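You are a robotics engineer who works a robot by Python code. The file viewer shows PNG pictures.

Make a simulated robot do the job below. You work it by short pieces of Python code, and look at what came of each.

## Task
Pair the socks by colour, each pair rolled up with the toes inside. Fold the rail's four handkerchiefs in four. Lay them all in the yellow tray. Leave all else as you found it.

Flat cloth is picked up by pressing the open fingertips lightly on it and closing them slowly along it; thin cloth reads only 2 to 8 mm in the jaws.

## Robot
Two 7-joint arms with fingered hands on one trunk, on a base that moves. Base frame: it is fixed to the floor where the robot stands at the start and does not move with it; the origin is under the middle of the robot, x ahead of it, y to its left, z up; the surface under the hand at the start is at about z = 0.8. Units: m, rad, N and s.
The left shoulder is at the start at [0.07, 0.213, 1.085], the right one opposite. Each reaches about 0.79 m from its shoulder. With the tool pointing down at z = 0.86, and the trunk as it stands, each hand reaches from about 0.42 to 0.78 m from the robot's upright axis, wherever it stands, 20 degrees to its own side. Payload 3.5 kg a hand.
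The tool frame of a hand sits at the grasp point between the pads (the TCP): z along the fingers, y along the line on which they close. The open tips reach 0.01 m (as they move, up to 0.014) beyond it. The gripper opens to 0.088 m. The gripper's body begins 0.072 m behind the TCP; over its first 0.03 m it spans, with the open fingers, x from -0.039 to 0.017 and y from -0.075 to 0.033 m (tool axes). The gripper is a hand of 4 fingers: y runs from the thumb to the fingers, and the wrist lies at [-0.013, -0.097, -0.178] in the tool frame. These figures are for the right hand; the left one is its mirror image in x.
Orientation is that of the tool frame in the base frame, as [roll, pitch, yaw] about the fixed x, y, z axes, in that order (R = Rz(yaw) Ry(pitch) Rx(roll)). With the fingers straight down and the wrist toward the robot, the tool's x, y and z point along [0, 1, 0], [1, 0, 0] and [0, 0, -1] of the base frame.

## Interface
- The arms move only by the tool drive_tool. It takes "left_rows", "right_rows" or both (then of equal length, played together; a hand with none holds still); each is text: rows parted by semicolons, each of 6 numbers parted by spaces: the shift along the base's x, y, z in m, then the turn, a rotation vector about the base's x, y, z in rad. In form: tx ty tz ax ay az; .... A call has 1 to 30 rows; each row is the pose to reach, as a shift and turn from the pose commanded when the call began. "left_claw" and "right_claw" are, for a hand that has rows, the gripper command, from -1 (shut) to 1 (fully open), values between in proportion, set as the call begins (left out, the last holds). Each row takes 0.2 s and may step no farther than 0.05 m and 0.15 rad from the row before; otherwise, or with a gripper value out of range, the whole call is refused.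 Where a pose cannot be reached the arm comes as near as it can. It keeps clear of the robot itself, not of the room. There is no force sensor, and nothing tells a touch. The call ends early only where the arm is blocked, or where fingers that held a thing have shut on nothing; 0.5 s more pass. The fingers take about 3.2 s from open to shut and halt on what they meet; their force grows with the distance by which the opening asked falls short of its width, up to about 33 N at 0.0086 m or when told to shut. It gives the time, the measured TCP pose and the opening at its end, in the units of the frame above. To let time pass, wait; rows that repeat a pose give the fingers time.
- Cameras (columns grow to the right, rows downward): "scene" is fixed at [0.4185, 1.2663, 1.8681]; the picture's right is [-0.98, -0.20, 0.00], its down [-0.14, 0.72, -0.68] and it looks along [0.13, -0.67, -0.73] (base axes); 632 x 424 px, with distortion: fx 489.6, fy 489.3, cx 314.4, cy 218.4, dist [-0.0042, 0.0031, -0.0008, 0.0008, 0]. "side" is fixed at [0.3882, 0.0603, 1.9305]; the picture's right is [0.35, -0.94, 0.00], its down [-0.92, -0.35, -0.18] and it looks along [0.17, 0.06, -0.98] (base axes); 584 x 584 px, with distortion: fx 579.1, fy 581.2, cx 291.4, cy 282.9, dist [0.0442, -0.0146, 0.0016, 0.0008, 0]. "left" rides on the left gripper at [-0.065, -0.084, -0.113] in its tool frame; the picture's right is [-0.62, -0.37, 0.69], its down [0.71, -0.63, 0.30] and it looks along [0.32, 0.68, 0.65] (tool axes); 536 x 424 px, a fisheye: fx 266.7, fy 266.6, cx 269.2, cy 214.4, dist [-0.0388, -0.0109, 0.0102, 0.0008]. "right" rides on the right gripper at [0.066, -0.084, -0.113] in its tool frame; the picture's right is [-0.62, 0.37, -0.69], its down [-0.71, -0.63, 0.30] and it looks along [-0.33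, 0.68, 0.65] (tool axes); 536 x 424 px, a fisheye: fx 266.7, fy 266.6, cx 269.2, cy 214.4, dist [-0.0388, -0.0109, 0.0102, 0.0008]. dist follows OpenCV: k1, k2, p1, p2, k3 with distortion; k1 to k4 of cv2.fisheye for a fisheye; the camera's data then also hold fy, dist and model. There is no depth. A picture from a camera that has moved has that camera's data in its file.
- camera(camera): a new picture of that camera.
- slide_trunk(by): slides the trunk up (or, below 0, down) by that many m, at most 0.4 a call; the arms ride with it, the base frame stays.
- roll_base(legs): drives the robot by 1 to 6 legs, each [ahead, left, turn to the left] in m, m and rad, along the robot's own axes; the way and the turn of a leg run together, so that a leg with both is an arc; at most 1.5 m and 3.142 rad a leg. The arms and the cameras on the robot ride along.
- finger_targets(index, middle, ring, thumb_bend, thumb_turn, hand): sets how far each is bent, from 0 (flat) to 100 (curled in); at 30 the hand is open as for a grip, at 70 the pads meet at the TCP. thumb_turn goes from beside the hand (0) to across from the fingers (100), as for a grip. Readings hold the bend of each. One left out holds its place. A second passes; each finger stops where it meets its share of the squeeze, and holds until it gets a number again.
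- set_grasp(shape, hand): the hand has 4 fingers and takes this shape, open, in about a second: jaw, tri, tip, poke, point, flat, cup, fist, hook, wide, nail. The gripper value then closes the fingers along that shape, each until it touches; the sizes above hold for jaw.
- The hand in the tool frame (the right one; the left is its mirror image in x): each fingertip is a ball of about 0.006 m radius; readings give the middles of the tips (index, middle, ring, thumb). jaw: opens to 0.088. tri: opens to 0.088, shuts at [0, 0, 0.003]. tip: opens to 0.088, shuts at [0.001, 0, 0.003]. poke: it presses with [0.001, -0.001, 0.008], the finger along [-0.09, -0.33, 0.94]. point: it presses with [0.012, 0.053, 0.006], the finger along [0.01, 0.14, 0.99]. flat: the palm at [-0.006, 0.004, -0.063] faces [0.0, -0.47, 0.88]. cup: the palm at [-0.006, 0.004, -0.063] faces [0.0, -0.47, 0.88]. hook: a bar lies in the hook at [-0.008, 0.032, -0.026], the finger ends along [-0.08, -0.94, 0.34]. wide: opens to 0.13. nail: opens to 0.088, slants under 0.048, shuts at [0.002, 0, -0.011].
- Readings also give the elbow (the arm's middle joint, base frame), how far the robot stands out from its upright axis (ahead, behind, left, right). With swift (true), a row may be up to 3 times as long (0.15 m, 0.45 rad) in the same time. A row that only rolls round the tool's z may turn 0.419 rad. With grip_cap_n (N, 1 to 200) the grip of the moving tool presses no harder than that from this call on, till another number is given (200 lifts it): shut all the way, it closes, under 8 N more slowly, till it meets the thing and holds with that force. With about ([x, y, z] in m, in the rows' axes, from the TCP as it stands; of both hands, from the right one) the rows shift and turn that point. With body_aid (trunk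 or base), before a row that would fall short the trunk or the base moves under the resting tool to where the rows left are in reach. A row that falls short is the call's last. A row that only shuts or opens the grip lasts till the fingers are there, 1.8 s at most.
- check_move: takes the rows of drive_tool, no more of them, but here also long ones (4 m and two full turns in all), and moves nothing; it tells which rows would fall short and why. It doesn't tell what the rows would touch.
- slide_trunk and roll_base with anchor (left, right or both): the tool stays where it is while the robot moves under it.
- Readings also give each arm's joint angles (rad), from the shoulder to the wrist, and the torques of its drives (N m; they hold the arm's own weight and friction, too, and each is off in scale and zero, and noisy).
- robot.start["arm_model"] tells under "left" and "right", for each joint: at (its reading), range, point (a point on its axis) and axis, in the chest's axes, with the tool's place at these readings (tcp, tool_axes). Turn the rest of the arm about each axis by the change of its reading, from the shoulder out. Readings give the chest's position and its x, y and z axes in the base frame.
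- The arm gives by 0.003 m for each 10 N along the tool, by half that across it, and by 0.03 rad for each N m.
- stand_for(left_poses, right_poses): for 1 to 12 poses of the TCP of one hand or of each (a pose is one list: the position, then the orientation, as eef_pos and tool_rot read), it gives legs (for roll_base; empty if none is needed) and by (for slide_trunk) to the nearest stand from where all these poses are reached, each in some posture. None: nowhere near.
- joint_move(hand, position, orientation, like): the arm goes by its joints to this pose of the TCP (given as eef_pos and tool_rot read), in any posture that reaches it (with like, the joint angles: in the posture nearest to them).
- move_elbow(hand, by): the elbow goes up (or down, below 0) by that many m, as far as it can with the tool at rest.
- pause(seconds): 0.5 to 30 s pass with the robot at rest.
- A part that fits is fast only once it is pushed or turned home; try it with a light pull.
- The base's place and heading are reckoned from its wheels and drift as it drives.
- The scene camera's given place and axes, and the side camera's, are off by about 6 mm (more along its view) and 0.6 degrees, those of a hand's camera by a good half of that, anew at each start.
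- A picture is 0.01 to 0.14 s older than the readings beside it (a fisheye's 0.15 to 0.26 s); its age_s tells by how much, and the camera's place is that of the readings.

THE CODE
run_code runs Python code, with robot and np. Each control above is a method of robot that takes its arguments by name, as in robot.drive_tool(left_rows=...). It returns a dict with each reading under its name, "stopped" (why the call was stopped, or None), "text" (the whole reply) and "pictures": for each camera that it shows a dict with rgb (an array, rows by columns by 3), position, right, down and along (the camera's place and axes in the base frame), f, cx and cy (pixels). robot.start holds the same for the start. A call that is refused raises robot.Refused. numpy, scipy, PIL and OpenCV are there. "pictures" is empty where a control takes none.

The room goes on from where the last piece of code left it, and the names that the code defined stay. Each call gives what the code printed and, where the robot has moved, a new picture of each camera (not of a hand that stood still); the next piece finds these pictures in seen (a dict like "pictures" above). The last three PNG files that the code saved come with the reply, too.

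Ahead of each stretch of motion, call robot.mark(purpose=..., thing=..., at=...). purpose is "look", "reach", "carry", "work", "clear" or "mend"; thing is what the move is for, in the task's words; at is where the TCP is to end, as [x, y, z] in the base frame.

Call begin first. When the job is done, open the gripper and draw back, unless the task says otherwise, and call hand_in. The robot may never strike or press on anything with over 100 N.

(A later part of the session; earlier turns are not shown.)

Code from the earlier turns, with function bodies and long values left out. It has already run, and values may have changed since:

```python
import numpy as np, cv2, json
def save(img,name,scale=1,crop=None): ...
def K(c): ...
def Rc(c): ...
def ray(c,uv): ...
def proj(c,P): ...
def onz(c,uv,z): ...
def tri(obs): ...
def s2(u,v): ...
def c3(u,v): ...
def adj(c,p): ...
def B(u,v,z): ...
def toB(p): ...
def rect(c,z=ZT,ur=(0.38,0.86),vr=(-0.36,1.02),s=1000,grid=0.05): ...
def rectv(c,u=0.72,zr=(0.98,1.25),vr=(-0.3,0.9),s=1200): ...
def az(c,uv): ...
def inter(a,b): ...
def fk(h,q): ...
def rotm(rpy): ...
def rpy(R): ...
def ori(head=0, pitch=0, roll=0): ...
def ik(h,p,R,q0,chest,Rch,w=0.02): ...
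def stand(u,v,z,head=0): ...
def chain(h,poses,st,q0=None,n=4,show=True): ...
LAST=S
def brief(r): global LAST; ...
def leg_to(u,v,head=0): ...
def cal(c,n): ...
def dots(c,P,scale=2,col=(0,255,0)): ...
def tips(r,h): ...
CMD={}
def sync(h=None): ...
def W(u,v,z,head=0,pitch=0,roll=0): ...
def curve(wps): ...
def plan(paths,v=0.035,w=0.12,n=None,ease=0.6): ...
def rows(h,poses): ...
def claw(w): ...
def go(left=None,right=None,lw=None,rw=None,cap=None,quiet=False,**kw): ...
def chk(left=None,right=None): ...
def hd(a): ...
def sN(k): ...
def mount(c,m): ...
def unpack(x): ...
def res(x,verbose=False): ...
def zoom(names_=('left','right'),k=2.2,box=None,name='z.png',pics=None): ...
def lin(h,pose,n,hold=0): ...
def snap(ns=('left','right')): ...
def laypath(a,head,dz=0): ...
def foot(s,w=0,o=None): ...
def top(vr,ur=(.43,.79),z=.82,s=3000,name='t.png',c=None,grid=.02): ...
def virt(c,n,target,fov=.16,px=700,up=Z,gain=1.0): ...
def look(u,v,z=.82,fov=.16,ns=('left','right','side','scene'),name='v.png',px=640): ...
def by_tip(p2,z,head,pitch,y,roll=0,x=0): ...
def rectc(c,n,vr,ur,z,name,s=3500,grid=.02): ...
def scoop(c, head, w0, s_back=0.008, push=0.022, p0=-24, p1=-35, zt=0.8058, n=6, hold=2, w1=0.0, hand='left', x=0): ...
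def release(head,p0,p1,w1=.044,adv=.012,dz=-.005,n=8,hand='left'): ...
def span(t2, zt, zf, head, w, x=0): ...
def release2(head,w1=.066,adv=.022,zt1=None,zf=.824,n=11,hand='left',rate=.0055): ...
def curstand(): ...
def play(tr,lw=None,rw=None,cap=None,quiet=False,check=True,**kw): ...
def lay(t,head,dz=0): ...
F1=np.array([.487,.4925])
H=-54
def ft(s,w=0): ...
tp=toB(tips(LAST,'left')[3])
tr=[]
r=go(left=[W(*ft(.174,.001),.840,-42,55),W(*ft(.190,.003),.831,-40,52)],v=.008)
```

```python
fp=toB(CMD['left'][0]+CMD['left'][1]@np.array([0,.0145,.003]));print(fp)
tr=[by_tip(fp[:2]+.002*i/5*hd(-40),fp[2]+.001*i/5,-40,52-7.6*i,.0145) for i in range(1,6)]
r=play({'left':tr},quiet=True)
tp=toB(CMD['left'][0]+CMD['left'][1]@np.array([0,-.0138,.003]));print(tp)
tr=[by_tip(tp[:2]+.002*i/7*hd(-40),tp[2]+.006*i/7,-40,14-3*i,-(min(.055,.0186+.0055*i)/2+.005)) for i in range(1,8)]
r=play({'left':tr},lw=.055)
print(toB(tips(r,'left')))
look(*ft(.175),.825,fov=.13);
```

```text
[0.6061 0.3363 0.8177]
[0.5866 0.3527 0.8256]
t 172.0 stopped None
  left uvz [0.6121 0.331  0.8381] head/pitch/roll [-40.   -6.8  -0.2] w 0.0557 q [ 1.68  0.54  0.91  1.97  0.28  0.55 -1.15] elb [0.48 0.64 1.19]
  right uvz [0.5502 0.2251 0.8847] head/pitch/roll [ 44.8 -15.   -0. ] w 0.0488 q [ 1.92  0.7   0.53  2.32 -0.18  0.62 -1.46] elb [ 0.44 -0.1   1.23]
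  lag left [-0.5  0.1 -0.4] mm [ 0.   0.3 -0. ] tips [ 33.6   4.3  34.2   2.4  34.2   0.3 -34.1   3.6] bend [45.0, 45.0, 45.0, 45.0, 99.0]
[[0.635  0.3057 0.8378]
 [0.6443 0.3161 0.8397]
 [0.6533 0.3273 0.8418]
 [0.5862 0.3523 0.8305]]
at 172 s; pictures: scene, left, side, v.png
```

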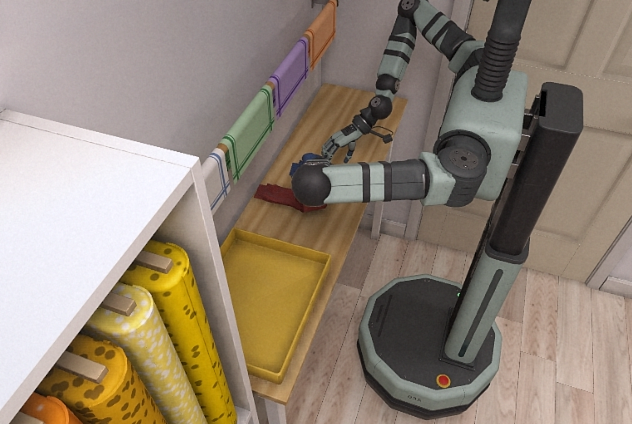

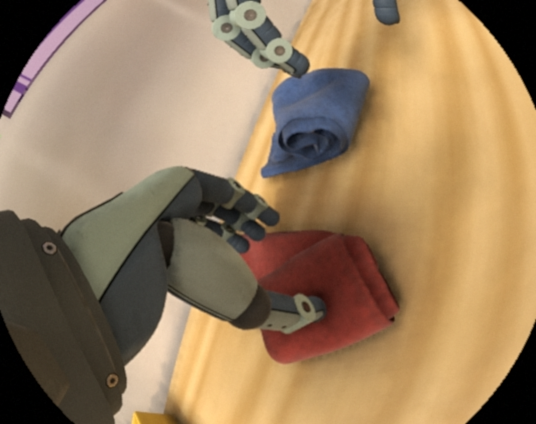

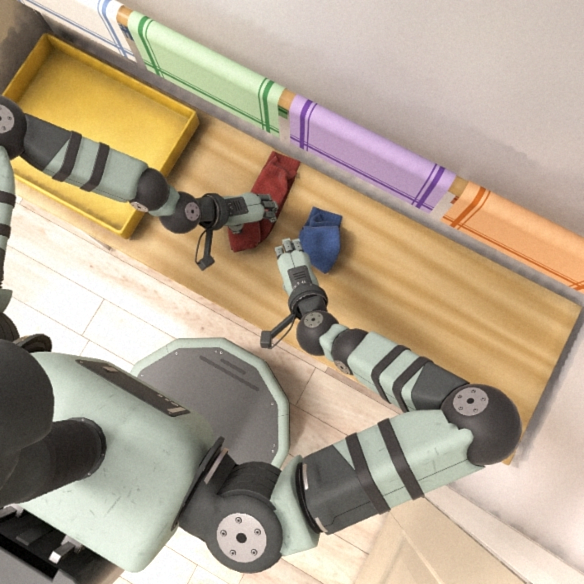

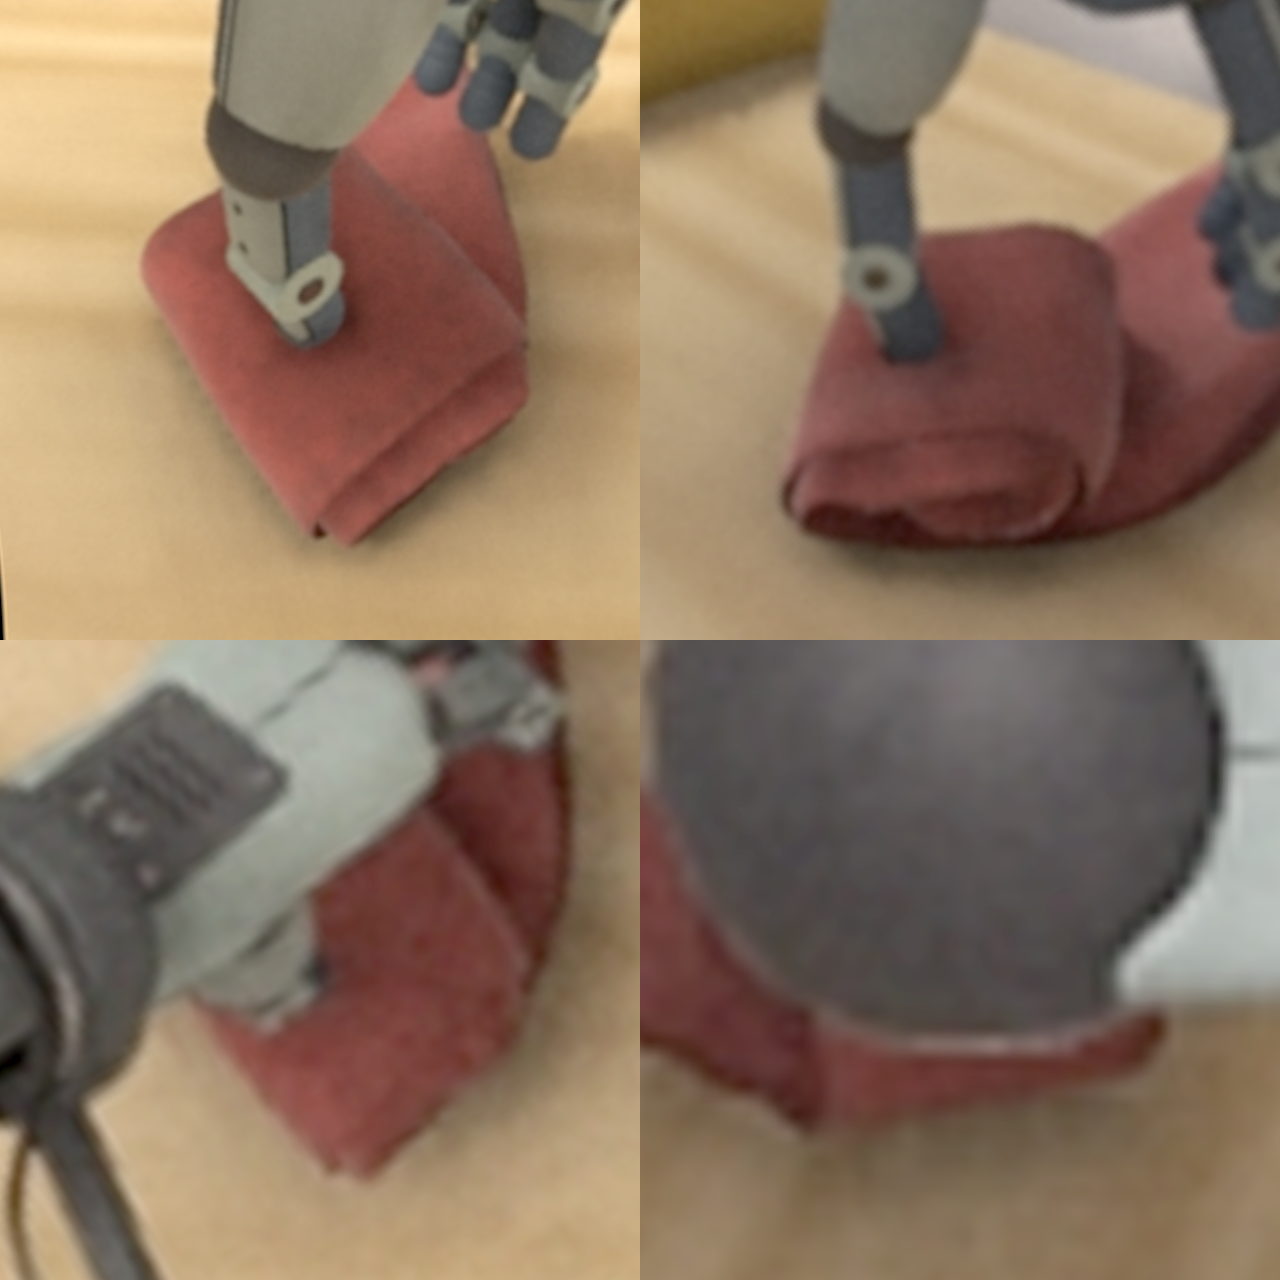

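```python
import inspect
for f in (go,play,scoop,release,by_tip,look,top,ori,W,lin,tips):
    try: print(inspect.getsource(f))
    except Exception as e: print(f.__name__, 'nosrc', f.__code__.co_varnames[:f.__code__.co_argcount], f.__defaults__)
print({h:(toB(CMD[h][0]) if isinstance(CMD[h],(tuple,list)) else CMD[h]) for h in CMD})
look(0.62,0.33,0.82,0.3) if False else None
```

```text
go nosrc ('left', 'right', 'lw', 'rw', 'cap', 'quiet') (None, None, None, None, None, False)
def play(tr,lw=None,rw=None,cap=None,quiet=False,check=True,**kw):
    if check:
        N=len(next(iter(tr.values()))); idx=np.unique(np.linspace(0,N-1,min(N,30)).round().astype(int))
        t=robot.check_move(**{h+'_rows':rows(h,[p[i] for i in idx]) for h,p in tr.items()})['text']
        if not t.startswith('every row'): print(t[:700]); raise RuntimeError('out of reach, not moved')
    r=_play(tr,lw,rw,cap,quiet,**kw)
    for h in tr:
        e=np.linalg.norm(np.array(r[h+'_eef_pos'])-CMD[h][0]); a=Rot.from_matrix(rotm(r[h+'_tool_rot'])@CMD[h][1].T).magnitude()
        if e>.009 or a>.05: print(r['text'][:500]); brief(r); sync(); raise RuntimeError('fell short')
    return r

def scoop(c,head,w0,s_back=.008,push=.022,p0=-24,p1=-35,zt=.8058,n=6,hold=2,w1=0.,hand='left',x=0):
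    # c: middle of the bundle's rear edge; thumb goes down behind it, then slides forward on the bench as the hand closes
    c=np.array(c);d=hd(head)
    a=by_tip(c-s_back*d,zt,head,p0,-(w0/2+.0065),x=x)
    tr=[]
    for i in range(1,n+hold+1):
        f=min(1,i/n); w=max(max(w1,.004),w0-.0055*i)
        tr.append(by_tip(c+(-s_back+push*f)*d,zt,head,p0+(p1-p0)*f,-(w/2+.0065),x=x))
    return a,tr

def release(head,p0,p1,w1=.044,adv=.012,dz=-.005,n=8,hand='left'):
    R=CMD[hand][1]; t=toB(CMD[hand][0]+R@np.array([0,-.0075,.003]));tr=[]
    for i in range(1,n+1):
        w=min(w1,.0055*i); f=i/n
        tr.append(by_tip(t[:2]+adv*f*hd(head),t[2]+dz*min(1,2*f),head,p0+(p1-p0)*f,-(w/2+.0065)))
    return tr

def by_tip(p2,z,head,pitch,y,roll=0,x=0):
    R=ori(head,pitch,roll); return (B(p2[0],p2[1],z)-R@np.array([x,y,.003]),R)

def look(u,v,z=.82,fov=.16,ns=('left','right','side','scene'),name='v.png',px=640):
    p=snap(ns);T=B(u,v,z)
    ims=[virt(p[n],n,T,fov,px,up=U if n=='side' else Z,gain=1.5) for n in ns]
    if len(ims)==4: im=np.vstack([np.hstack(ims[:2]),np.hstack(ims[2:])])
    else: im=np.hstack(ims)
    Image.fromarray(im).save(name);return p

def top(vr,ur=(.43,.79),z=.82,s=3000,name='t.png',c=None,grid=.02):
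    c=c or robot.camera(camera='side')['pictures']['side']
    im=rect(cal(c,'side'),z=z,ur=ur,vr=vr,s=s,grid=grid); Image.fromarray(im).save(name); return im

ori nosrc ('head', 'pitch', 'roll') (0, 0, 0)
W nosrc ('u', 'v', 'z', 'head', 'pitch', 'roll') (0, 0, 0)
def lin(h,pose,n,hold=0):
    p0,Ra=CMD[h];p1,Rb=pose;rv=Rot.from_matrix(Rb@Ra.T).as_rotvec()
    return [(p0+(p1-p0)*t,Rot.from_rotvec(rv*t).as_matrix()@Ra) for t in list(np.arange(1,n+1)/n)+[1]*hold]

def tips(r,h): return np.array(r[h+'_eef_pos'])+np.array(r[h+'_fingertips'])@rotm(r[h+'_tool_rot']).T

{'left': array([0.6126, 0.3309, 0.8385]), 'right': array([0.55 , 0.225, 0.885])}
at 172 s; pictures: none, as the robot has not moved
```

```python
p=look(0.63,0.33,0.82,0.22)
top((0.10,0.50),z=.82)
print(CMD['left'][0], LAST.keys() if isinstance(LAST,dict) else type(LAST))
```

```text
[0.6531 0.2413 0.8385] dict_keys(['stopped', 'text', 'clock', 'left_eef_pos', 'left_tool_rot', 'left_gripper_width', 'left_shape', 'left_bend', 'left_fingertips', 'left_joint angles', 'left_joint torques', 'left_elbow', 'right_eef_pos', 'right_tool_rot', 'right_gripper_width', 'right_shape', 'right_bend', 'right_fingertips', 'right_joint angles', 'right_joint torques', 'right_elbow', "left joints allow a turn about the tool's z of", 'trunk travel left (down, up)', 'robot x, y, heading', 'stands out', 'chest position', 'chest axes', 'pictures'])
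at 172 s; pictures: v.png, t.png
```

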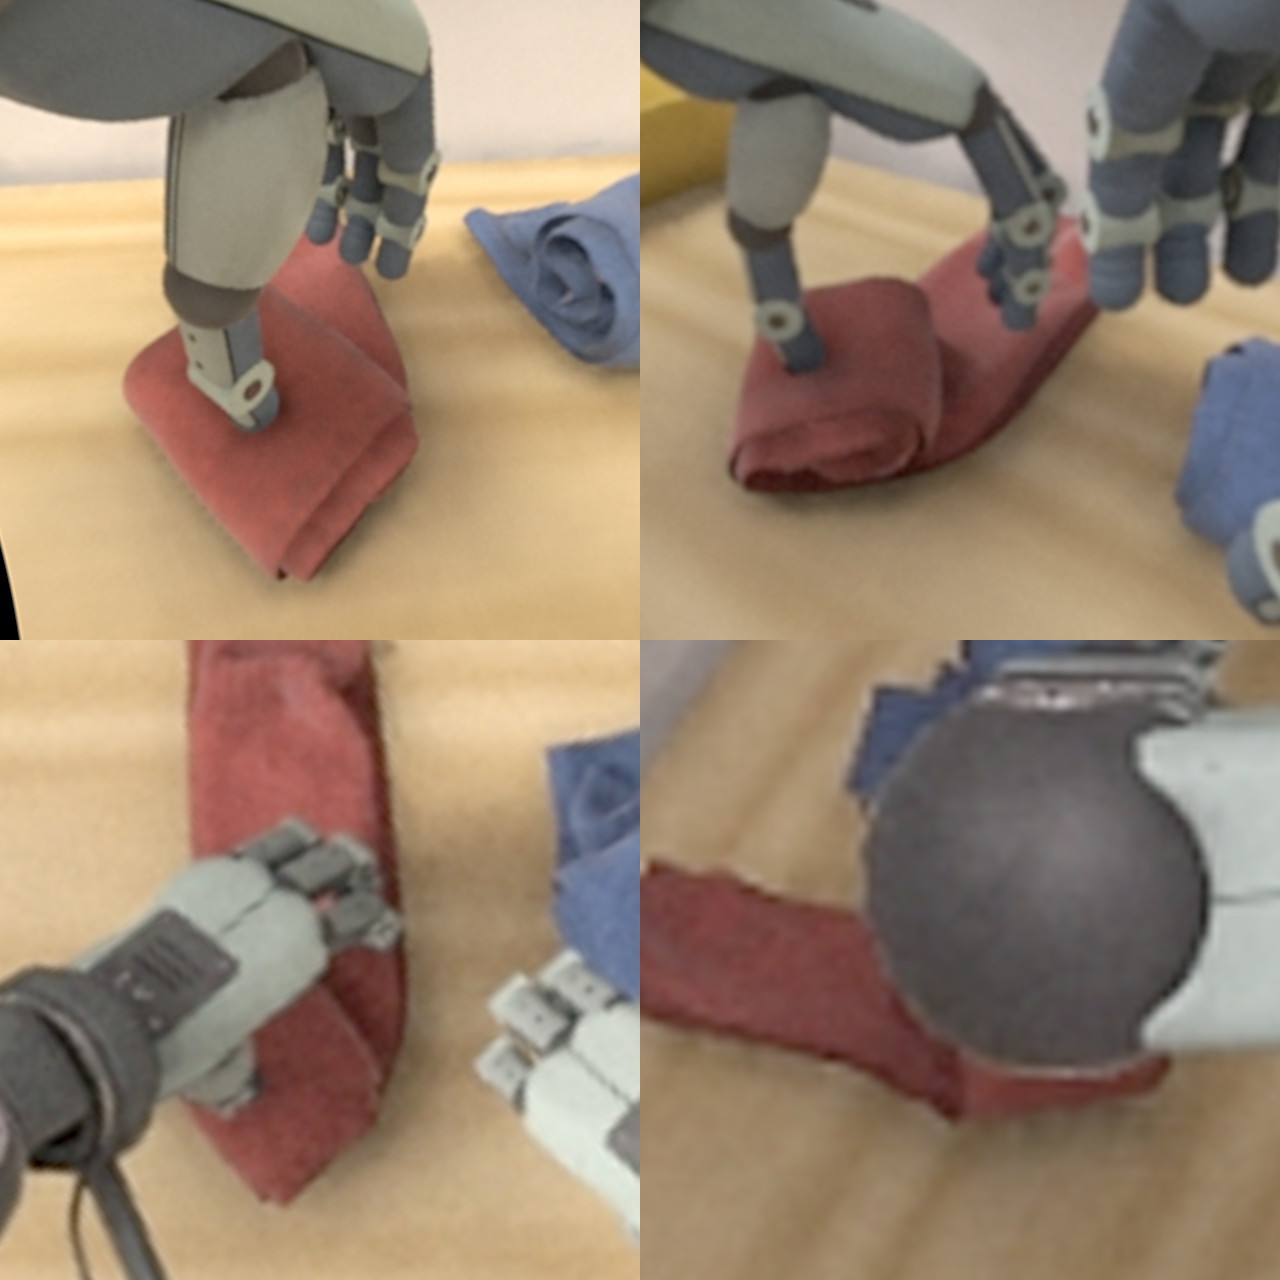

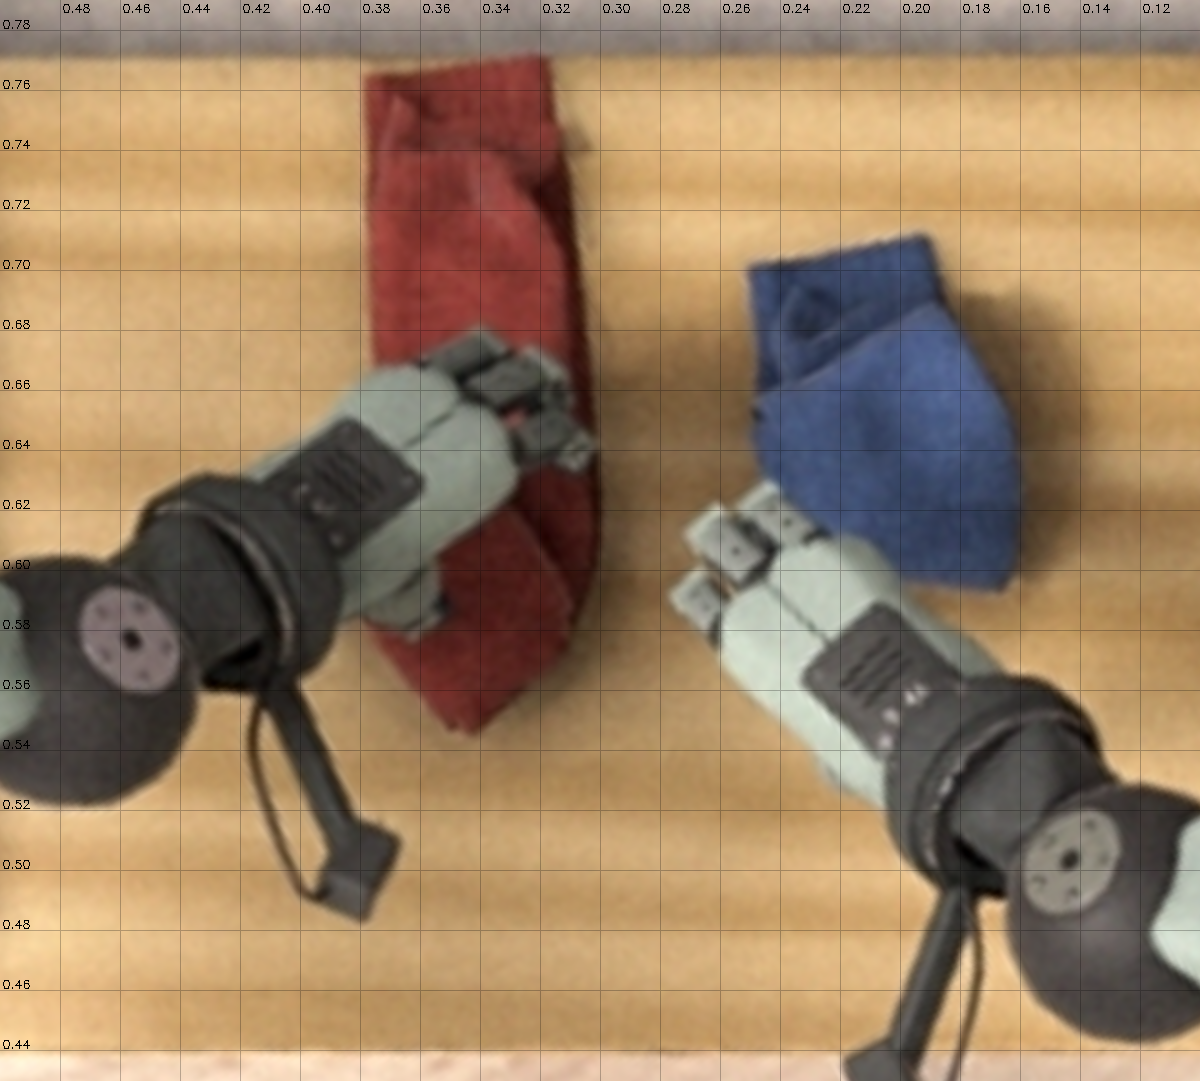

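```python
c=(0.571,0.366);head=-45
a,tr=scoop(c,head,.040,s_back=.009,push=.028,p0=-29,p1=-36,zt=.8072,n=8)
print(toB(a[0]),toB(tr[-1][0]))
m1=by_tip(np.array(c)+.008*hd(head),.846,head+2,-14,-(.052/2+.0065))
m2=by_tip(np.array(c)-.012*hd(head),.834,head,-25,-(.044/2+.0065))
robot.mark(purpose='reach',thing='red pair of socks',at=a[0].tolist())
r=go(left=[m1,m2,a],right=[W(.535,.195,.885,40,-15)],lw=.040,quiet=True)
robot.mark(purpose='work',thing='red pair of socks',at=tr[-1][0].tolist())
r=play({'left':tr},lw=0)
p=look(0.60,0.34,0.82,0.2)
```

```text
[0.58   0.357  0.8227] [0.5881 0.3489 0.8146]
t 175.9 stopped None
  left uvz [0.5874 0.3497 0.8178] head/pitch/roll [-44.9 -36.   -0.2] w 0.0 q [ 1.23  0.77  0.8   1.94 -0.78  0.33 -2.06] elb [0.42 0.7  1.08]
  right uvz [0.5353 0.1957 0.8845] head/pitch/roll [ 40.1 -14.9   0.2] w 0.0488 q [ 1.93  0.83  0.47  2.4  -0.23  0.67 -1.54] elb [ 0.41 -0.12  1.23]
  lag left [-0.7  0.7  3.2] mm [-0.1  0.1  0.1] tips [  5.    3.5   4.    3.8  -0.7   0.7 -12.2   3.2] bend [67.0, 70.0, 71.0, 65.0, 100.0]
at 176 s; pictures: scene, right, left, side, v.png
```

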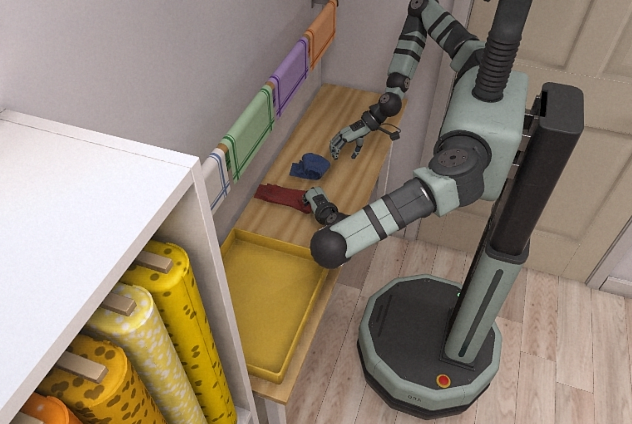

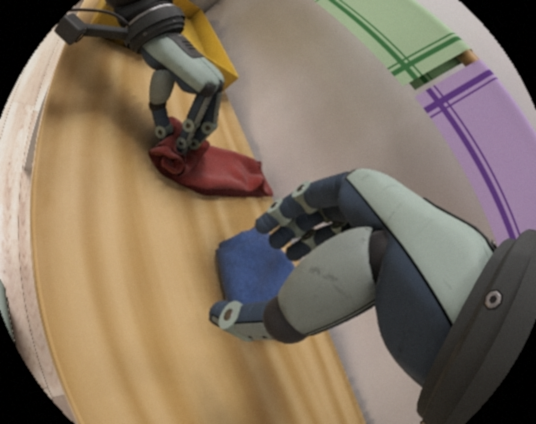

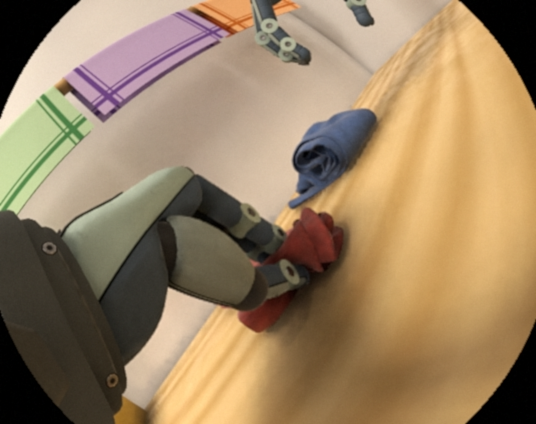

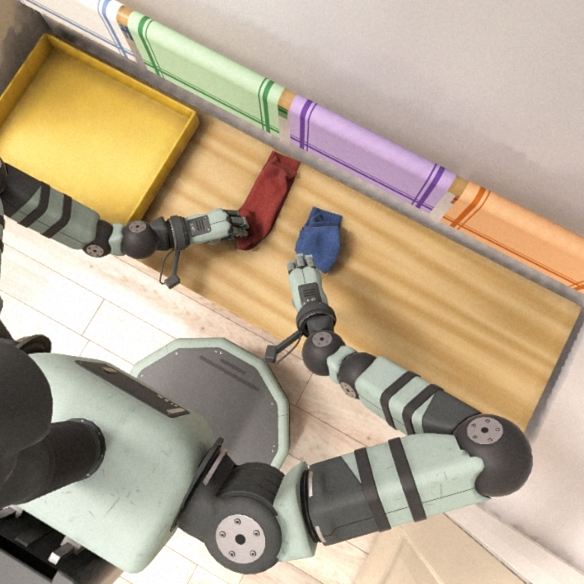

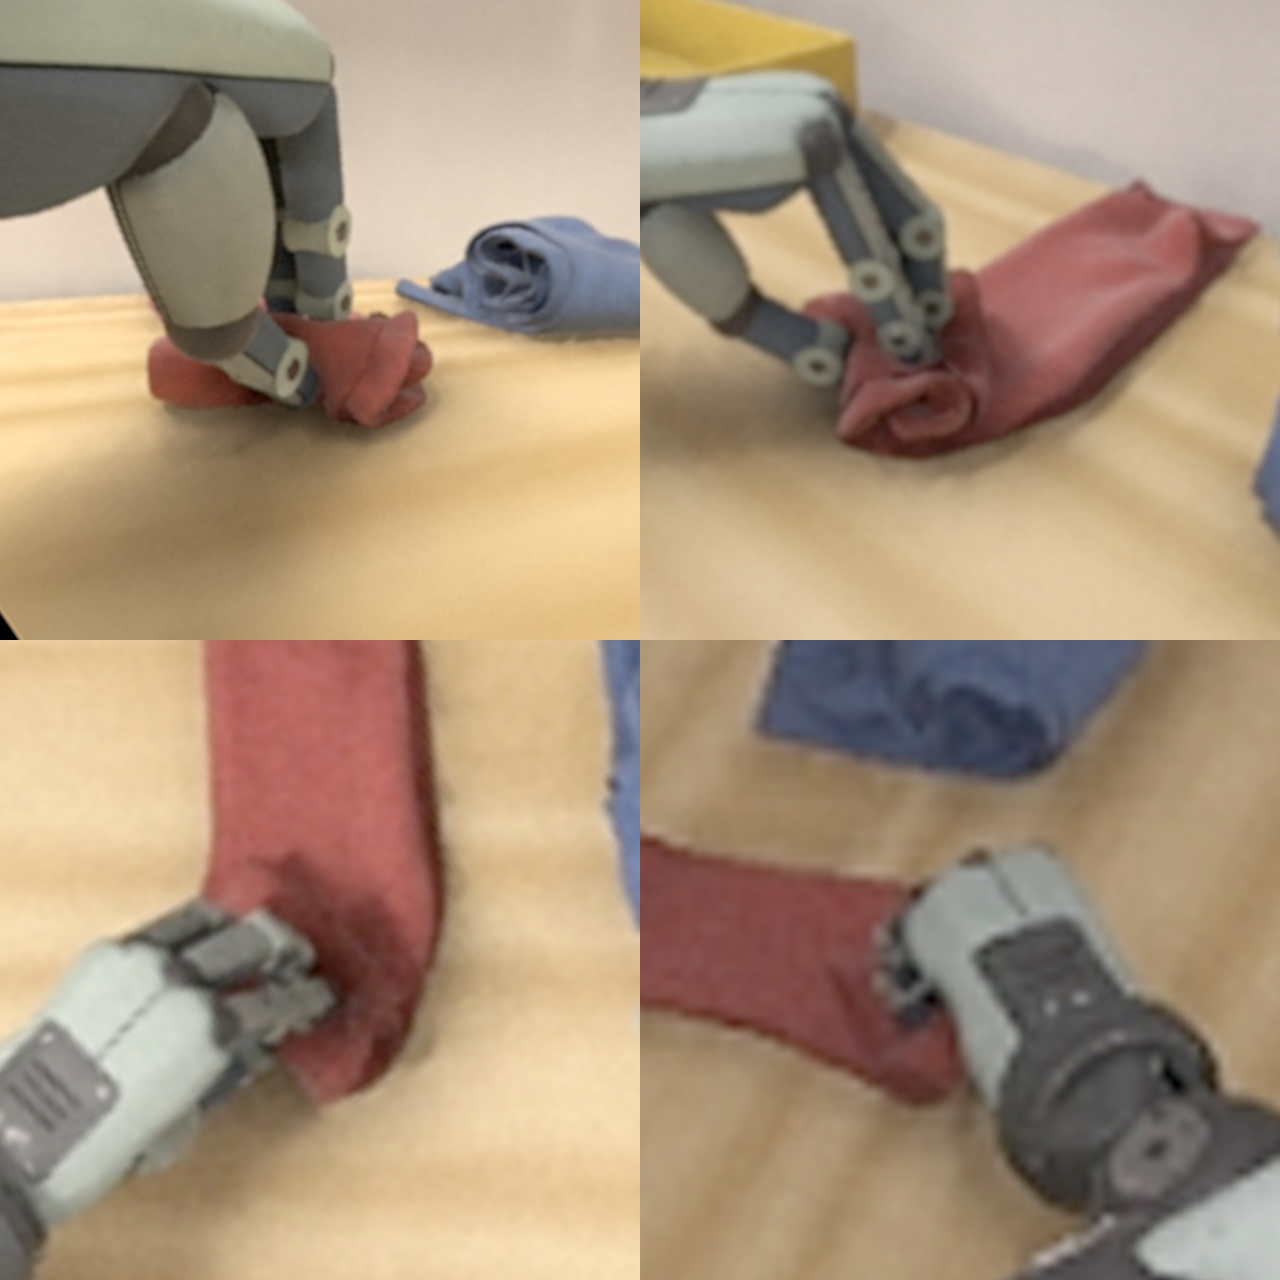

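```python
print(toB(CMD['left'][0]))
wps=[W(.596,.345,.842,-36,-22),W(.618,.341,.860,-22,-2),W(.645,.341,.860,-10,16),W(.664,.342,.846,-4,28)]
robot.mark(purpose='work',thing='red pair of socks',at=wps[-1][0].tolist())
r=go(left=wps,v=.02,w=.1)
p=look(0.65,0.34,0.82,0.2)
```

```text
[0.5881 0.3489 0.8146]
t 180.9 stopped None
  left uvz [0.6637 0.3428 0.8447] head/pitch/roll [-4.3 27.9  0.1] w 0.0 q [ 1.64  0.13  1.19  1.18  1.16 -0.06 -0.56] elb [0.51 0.52 1.18]
  right uvz [0.5356 0.1949 0.8845] head/pitch/roll [ 40.2 -15.    0.3] w 0.0488 q [ 1.94  0.83  0.47  2.4  -0.23  0.67 -1.54] elb [ 0.41 -0.13  1.23]
  lag left [-0.3  0.8 -1.3] mm [ 0.1 -0.1 -0.3] tips [  3.7   4.1   2.6   3.2  -0.7   0.7 -14.1   3.4] bend [69.0, 71.0, 72.0, 66.0, 100.0]
at 181 s; pictures: scene, left, side, v.png
```

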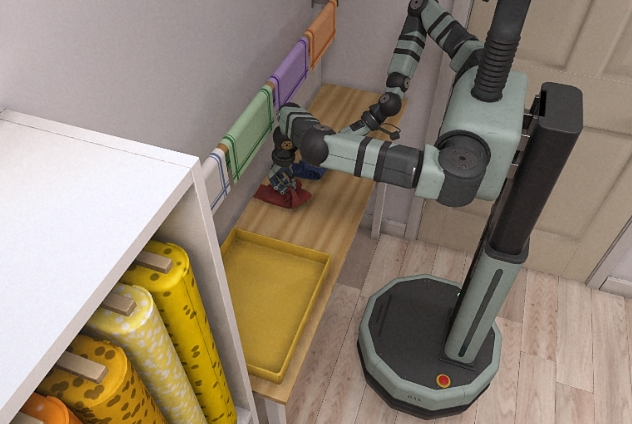

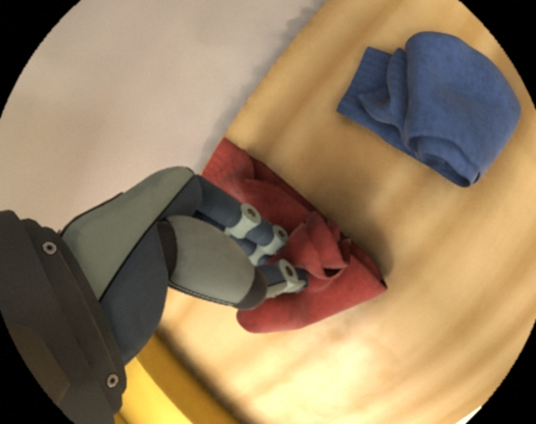

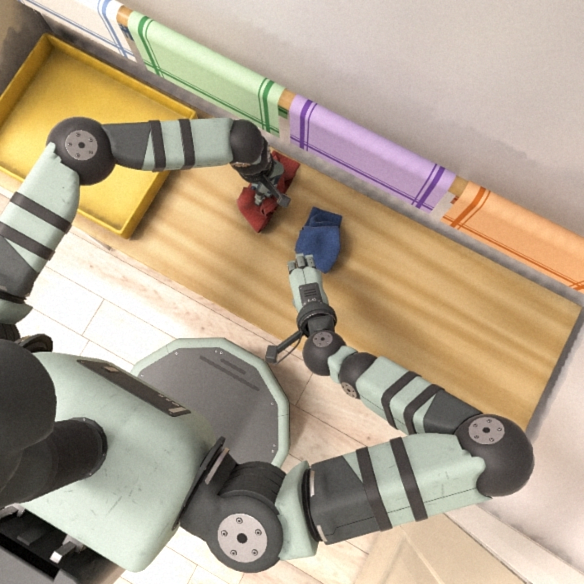

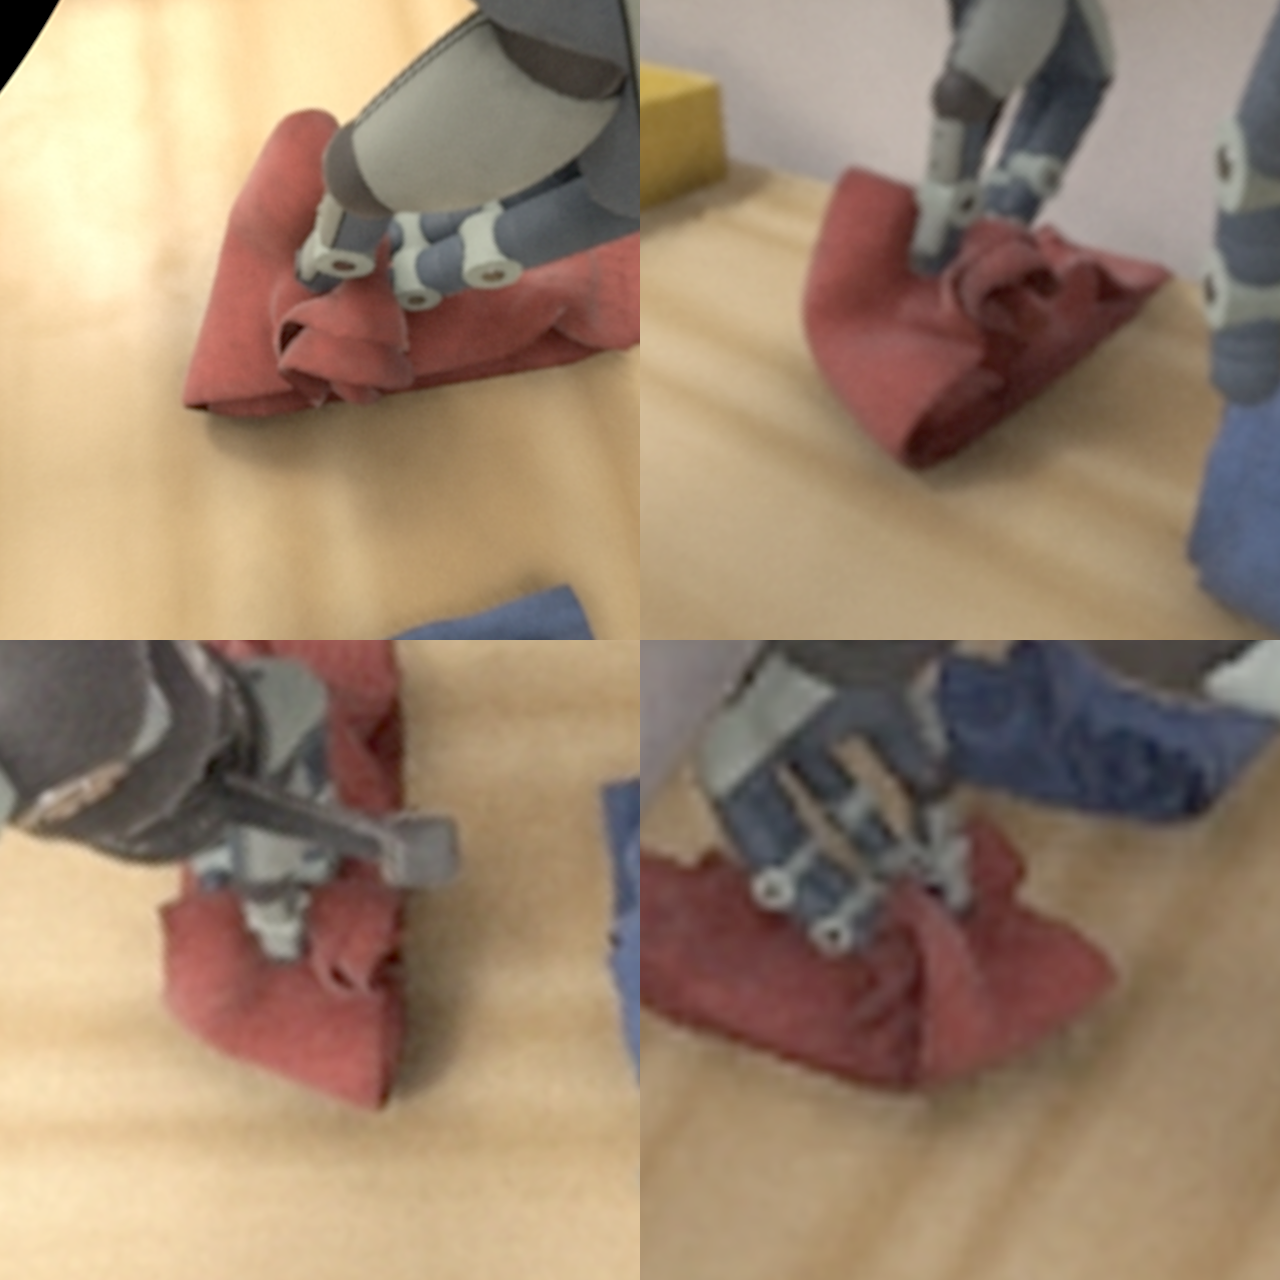

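```python
r=go(left=[W(.651,.342,.829,-8,32)],v=.012,w=.1)
p=look(0.65,0.34,0.82,0.2)
```

```text
t 181.8 stopped None
  left uvz [0.6503 0.3424 0.8283] head/pitch/roll [-7.9 32.1  0.1] w 0.0 q [ 1.61  0.09  1.15  1.12  1.16 -0.14 -0.64] elb [0.51 0.51 1.17]
  right uvz [0.5356 0.1947 0.8845] head/pitch/roll [ 40.2 -15.    0.3] w 0.0488 q [ 1.94  0.83  0.47  2.4  -0.23  0.67 -1.54] elb [ 0.41 -0.13  1.23]
  lag left [-0.7  0.4 -0.7] mm [0.1 0.1 0.1] tips [  3.7   4.1   2.6   3.2  -0.7   0.7 -14.1   3.4] bend [69.0, 71.0, 72.0, 66.0, 100.0]
at 182 s; pictures: scene, left, side, v.png
```

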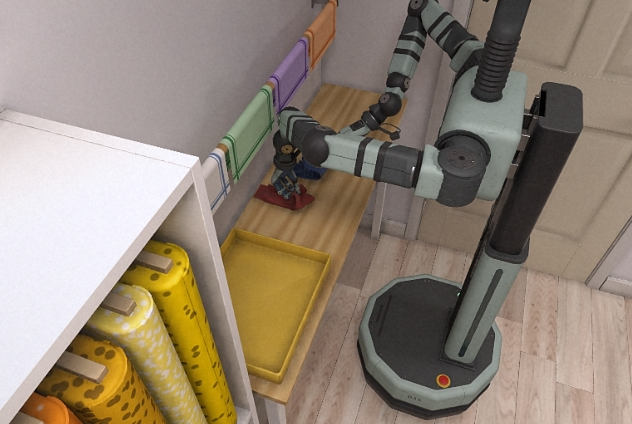

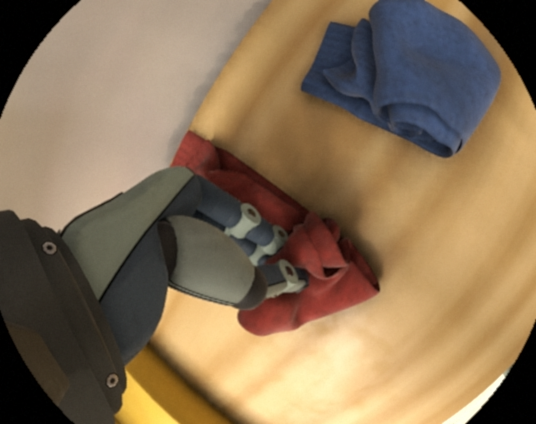

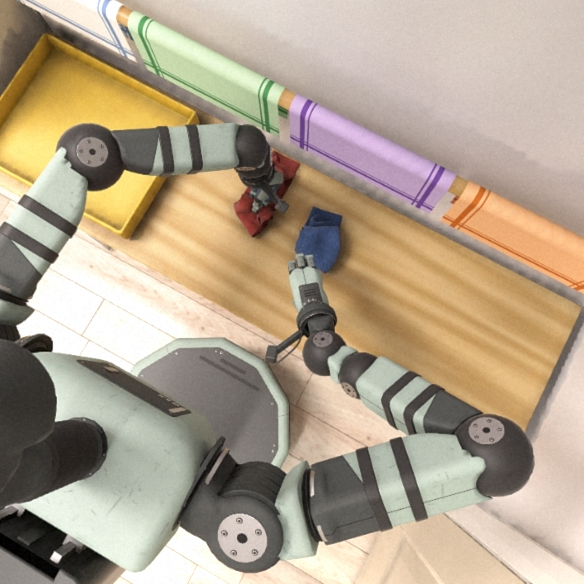

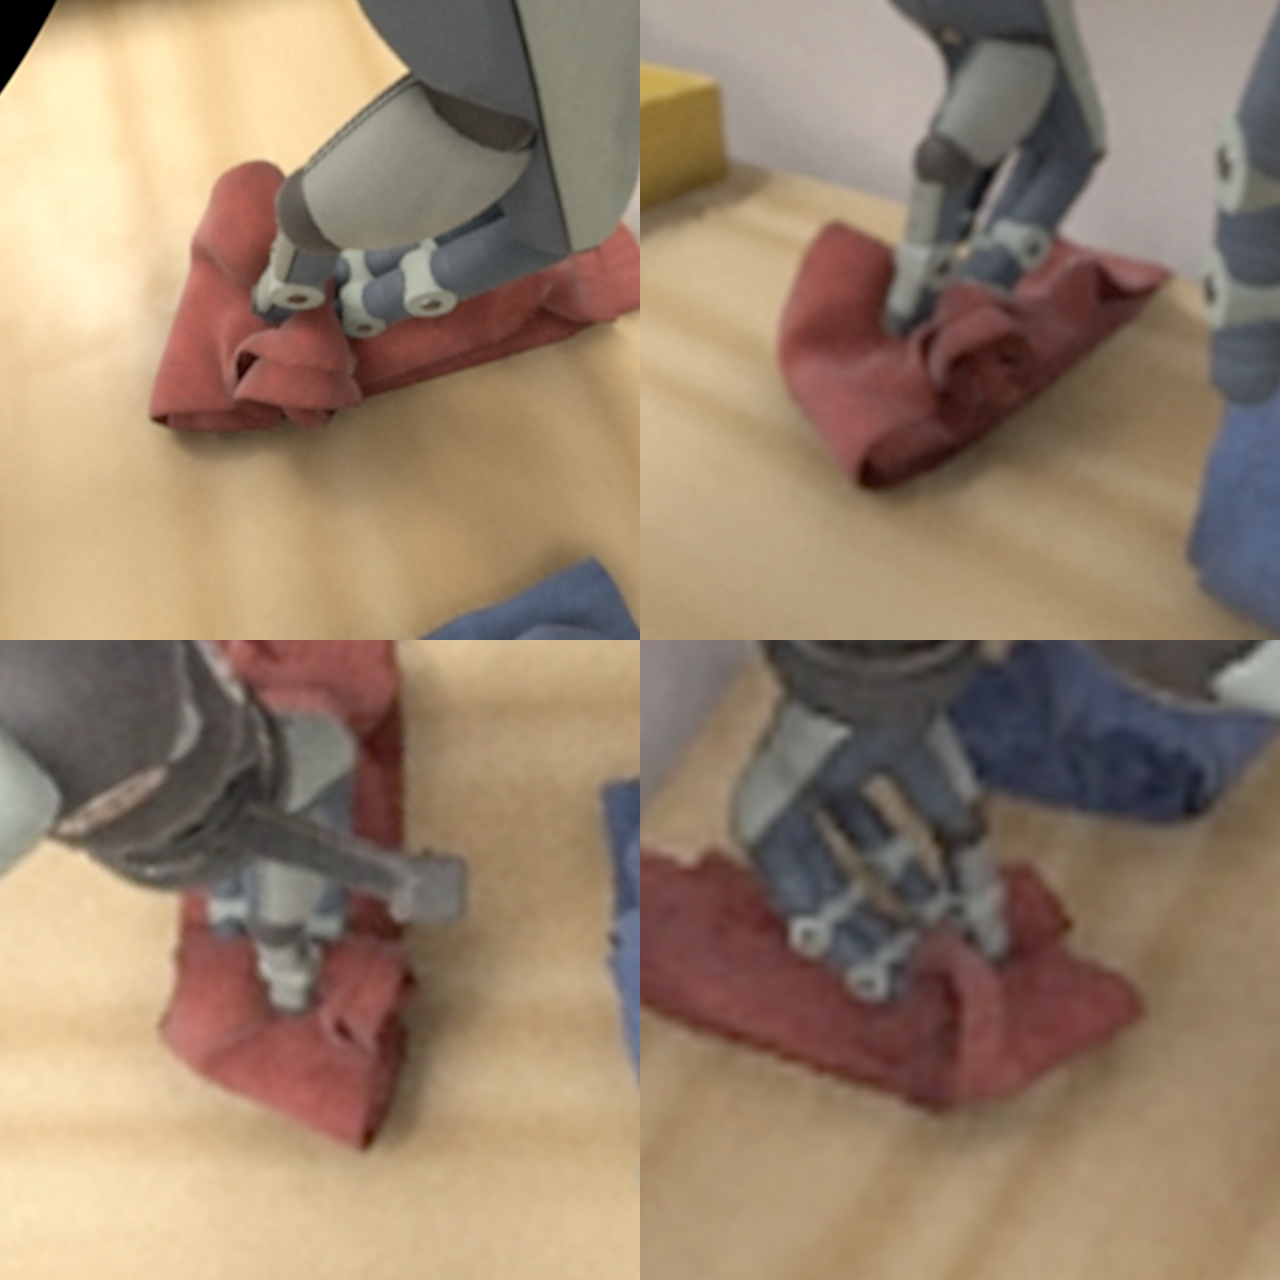

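```python
tr=release(-8,32,-8,w1=.042,adv=.014,dz=-.004,n=9)
print([np.round(toB(t[0]),3).tolist() for t in tr])
robot.mark(purpose='clear',thing='red pair of socks',at=tr[-1][0].tolist())
r=play({'left':tr},lw=.042)
p=look(0.65,0.34,0.82,0.2)
```

```text
[[0.654, 0.342, 0.828], [0.658, 0.341, 0.827], [0.663, 0.34, 0.826], [0.667, 0.34, 0.825], [0.671, 0.339, 0.826], [0.675, 0.339, 0.827], [0.679, 0.338, 0.829], [0.682, 0.338, 0.831], [0.684, 0.337, 0.833]]
t 184.7 stopped None
  left uvz [0.6823 0.338  0.8328] head/pitch/roll [-7.9 -7.9 -0.1] w 0.0426 q [ 1.6   0.32  1.07  1.72  0.76  0.77 -0.47] elb [0.5  0.58 1.17]
  right uvz [0.5356 0.1949 0.8845] head/pitch/roll [ 40.2 -15.    0.3] w 0.0488 q [ 1.94  0.83  0.47  2.4  -0.23  0.67 -1.54] elb [ 0.41 -0.13  1.23]
  lag left [-1.3  0.6 -0.4] mm [-0.1  0.1  0.1] tips [ 27.5   3.6  28.    3.2  26.9   0.3 -27.    1.2] bend [51.0, 51.0, 51.0, 50.0, 100.0]
at 185 s; pictures: scene, left, side, v.png
```

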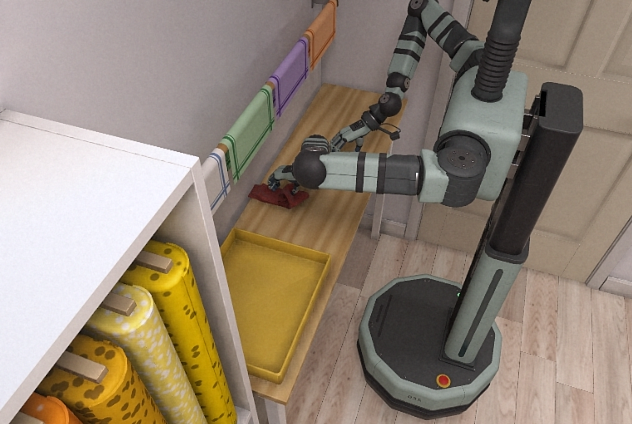

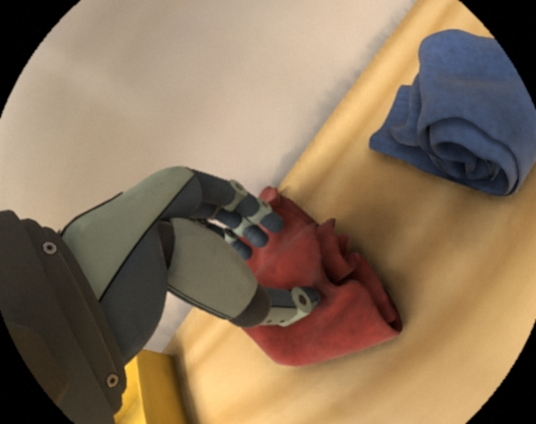

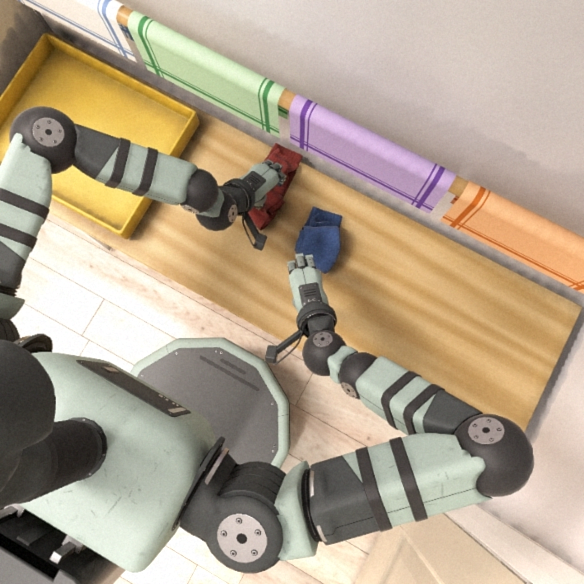

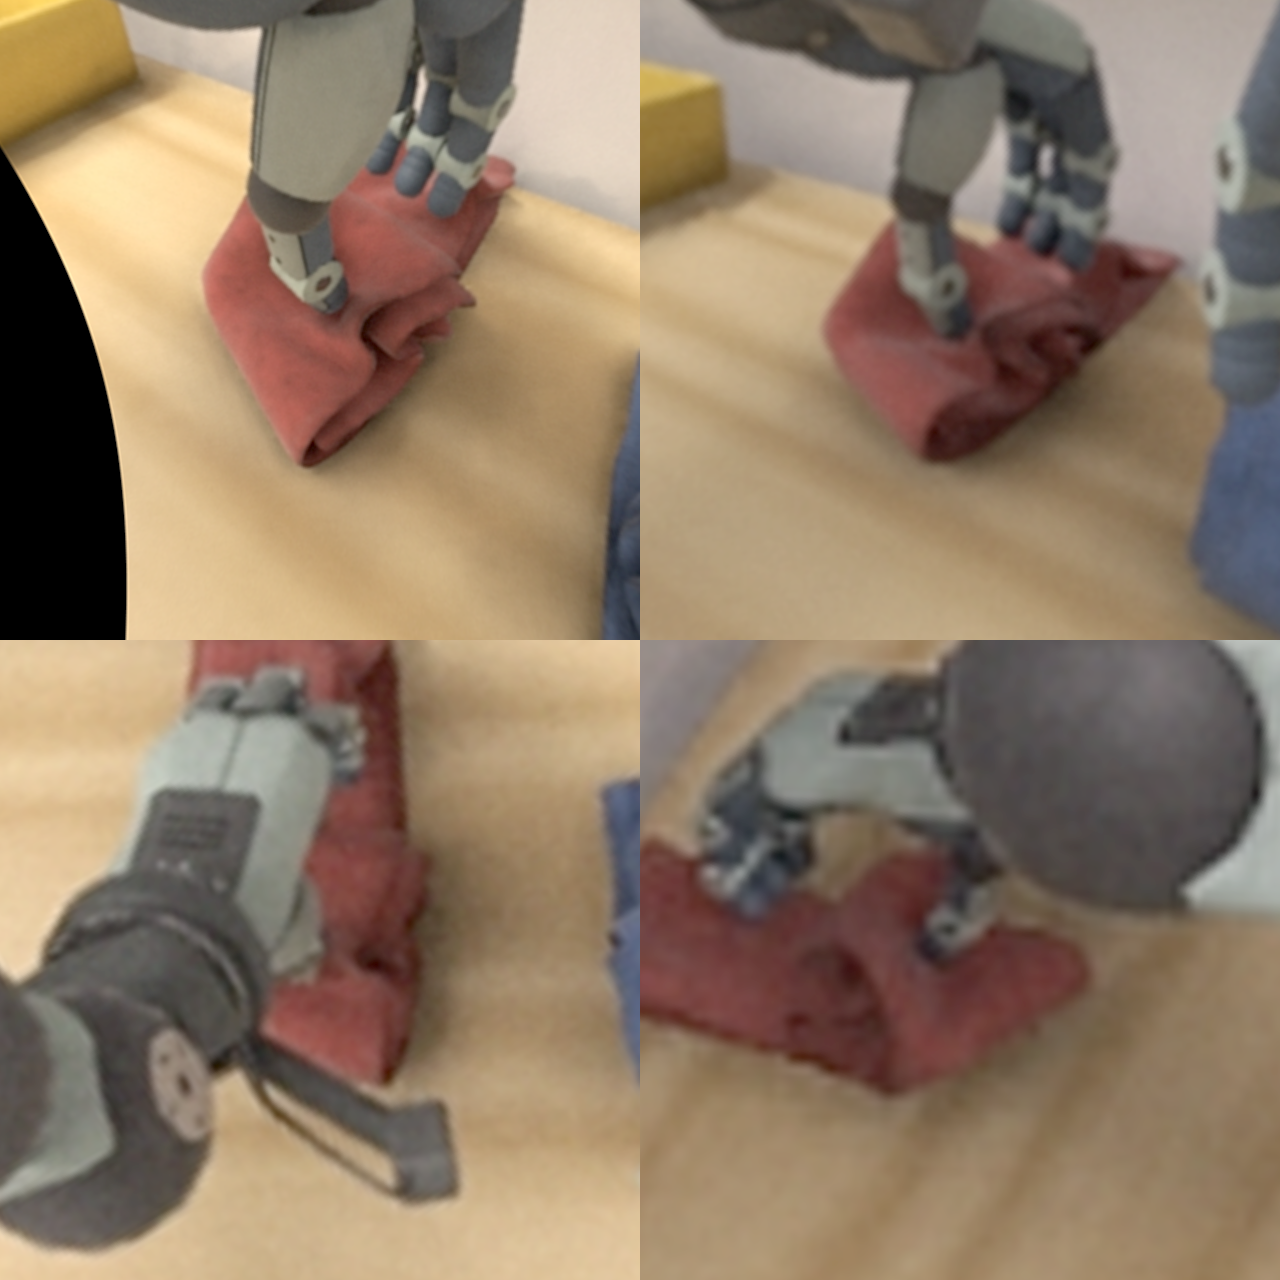

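```python
c=(0.622,0.345);head=-13
a,tr=scoop(c,head,.046,s_back=.009,push=.032,p0=-26,p1=-36,zt=.8072,n=9)
print(toB(a[0]),toB(tr[-1][0]))
m1=by_tip(np.array(c)+.018*hd(head),.850,-9,-14,-(.046/2+.0065))
m2=by_tip(np.array(c)-.012*hd(head),.838,head,-23,-(.046/2+.0065))
robot.mark(purpose='reach',thing='red pair of socks',at=a[0].tolist())
r=go(left=[m1,m2,a],lw=.046,quiet=True)
robot.mark(purpose='work',thing='red pair of socks',at=tr[-1][0].tolist())
r=play({'left':tr},lw=0)
p=look(0.65,0.34,0.82,0.2)
```

```text
[0.6378 0.3414 0.8228] [0.6494 0.3387 0.8146]
t 189.1 stopped None
  left uvz [0.6488 0.3391 0.8187] head/pitch/roll [-12.9 -36.5   0.4] w 0.0 q [ 1.7  -0.09  0.26  1.88 -0.24  1.44 -0.5 ] elb [0.5  0.48 1.18]
  right uvz [0.5345 0.1947 0.8853] head/pitch/roll [ 40.2 -15.    0.3] w 0.0488 q [ 1.94  0.83  0.47  2.4  -0.23  0.67 -1.54] elb [ 0.41 -0.12  1.23]
  lag left [-0.6  0.4  4.1] mm [ 0.3 -0.6  0.1] tips [  4.1   4.    3.7   3.4   0.5   1.  -10.    3.4] bend [67.0, 71.0, 71.0, 67.0, 100.0]
at 189 s; pictures: scene, left, side, v.png
```

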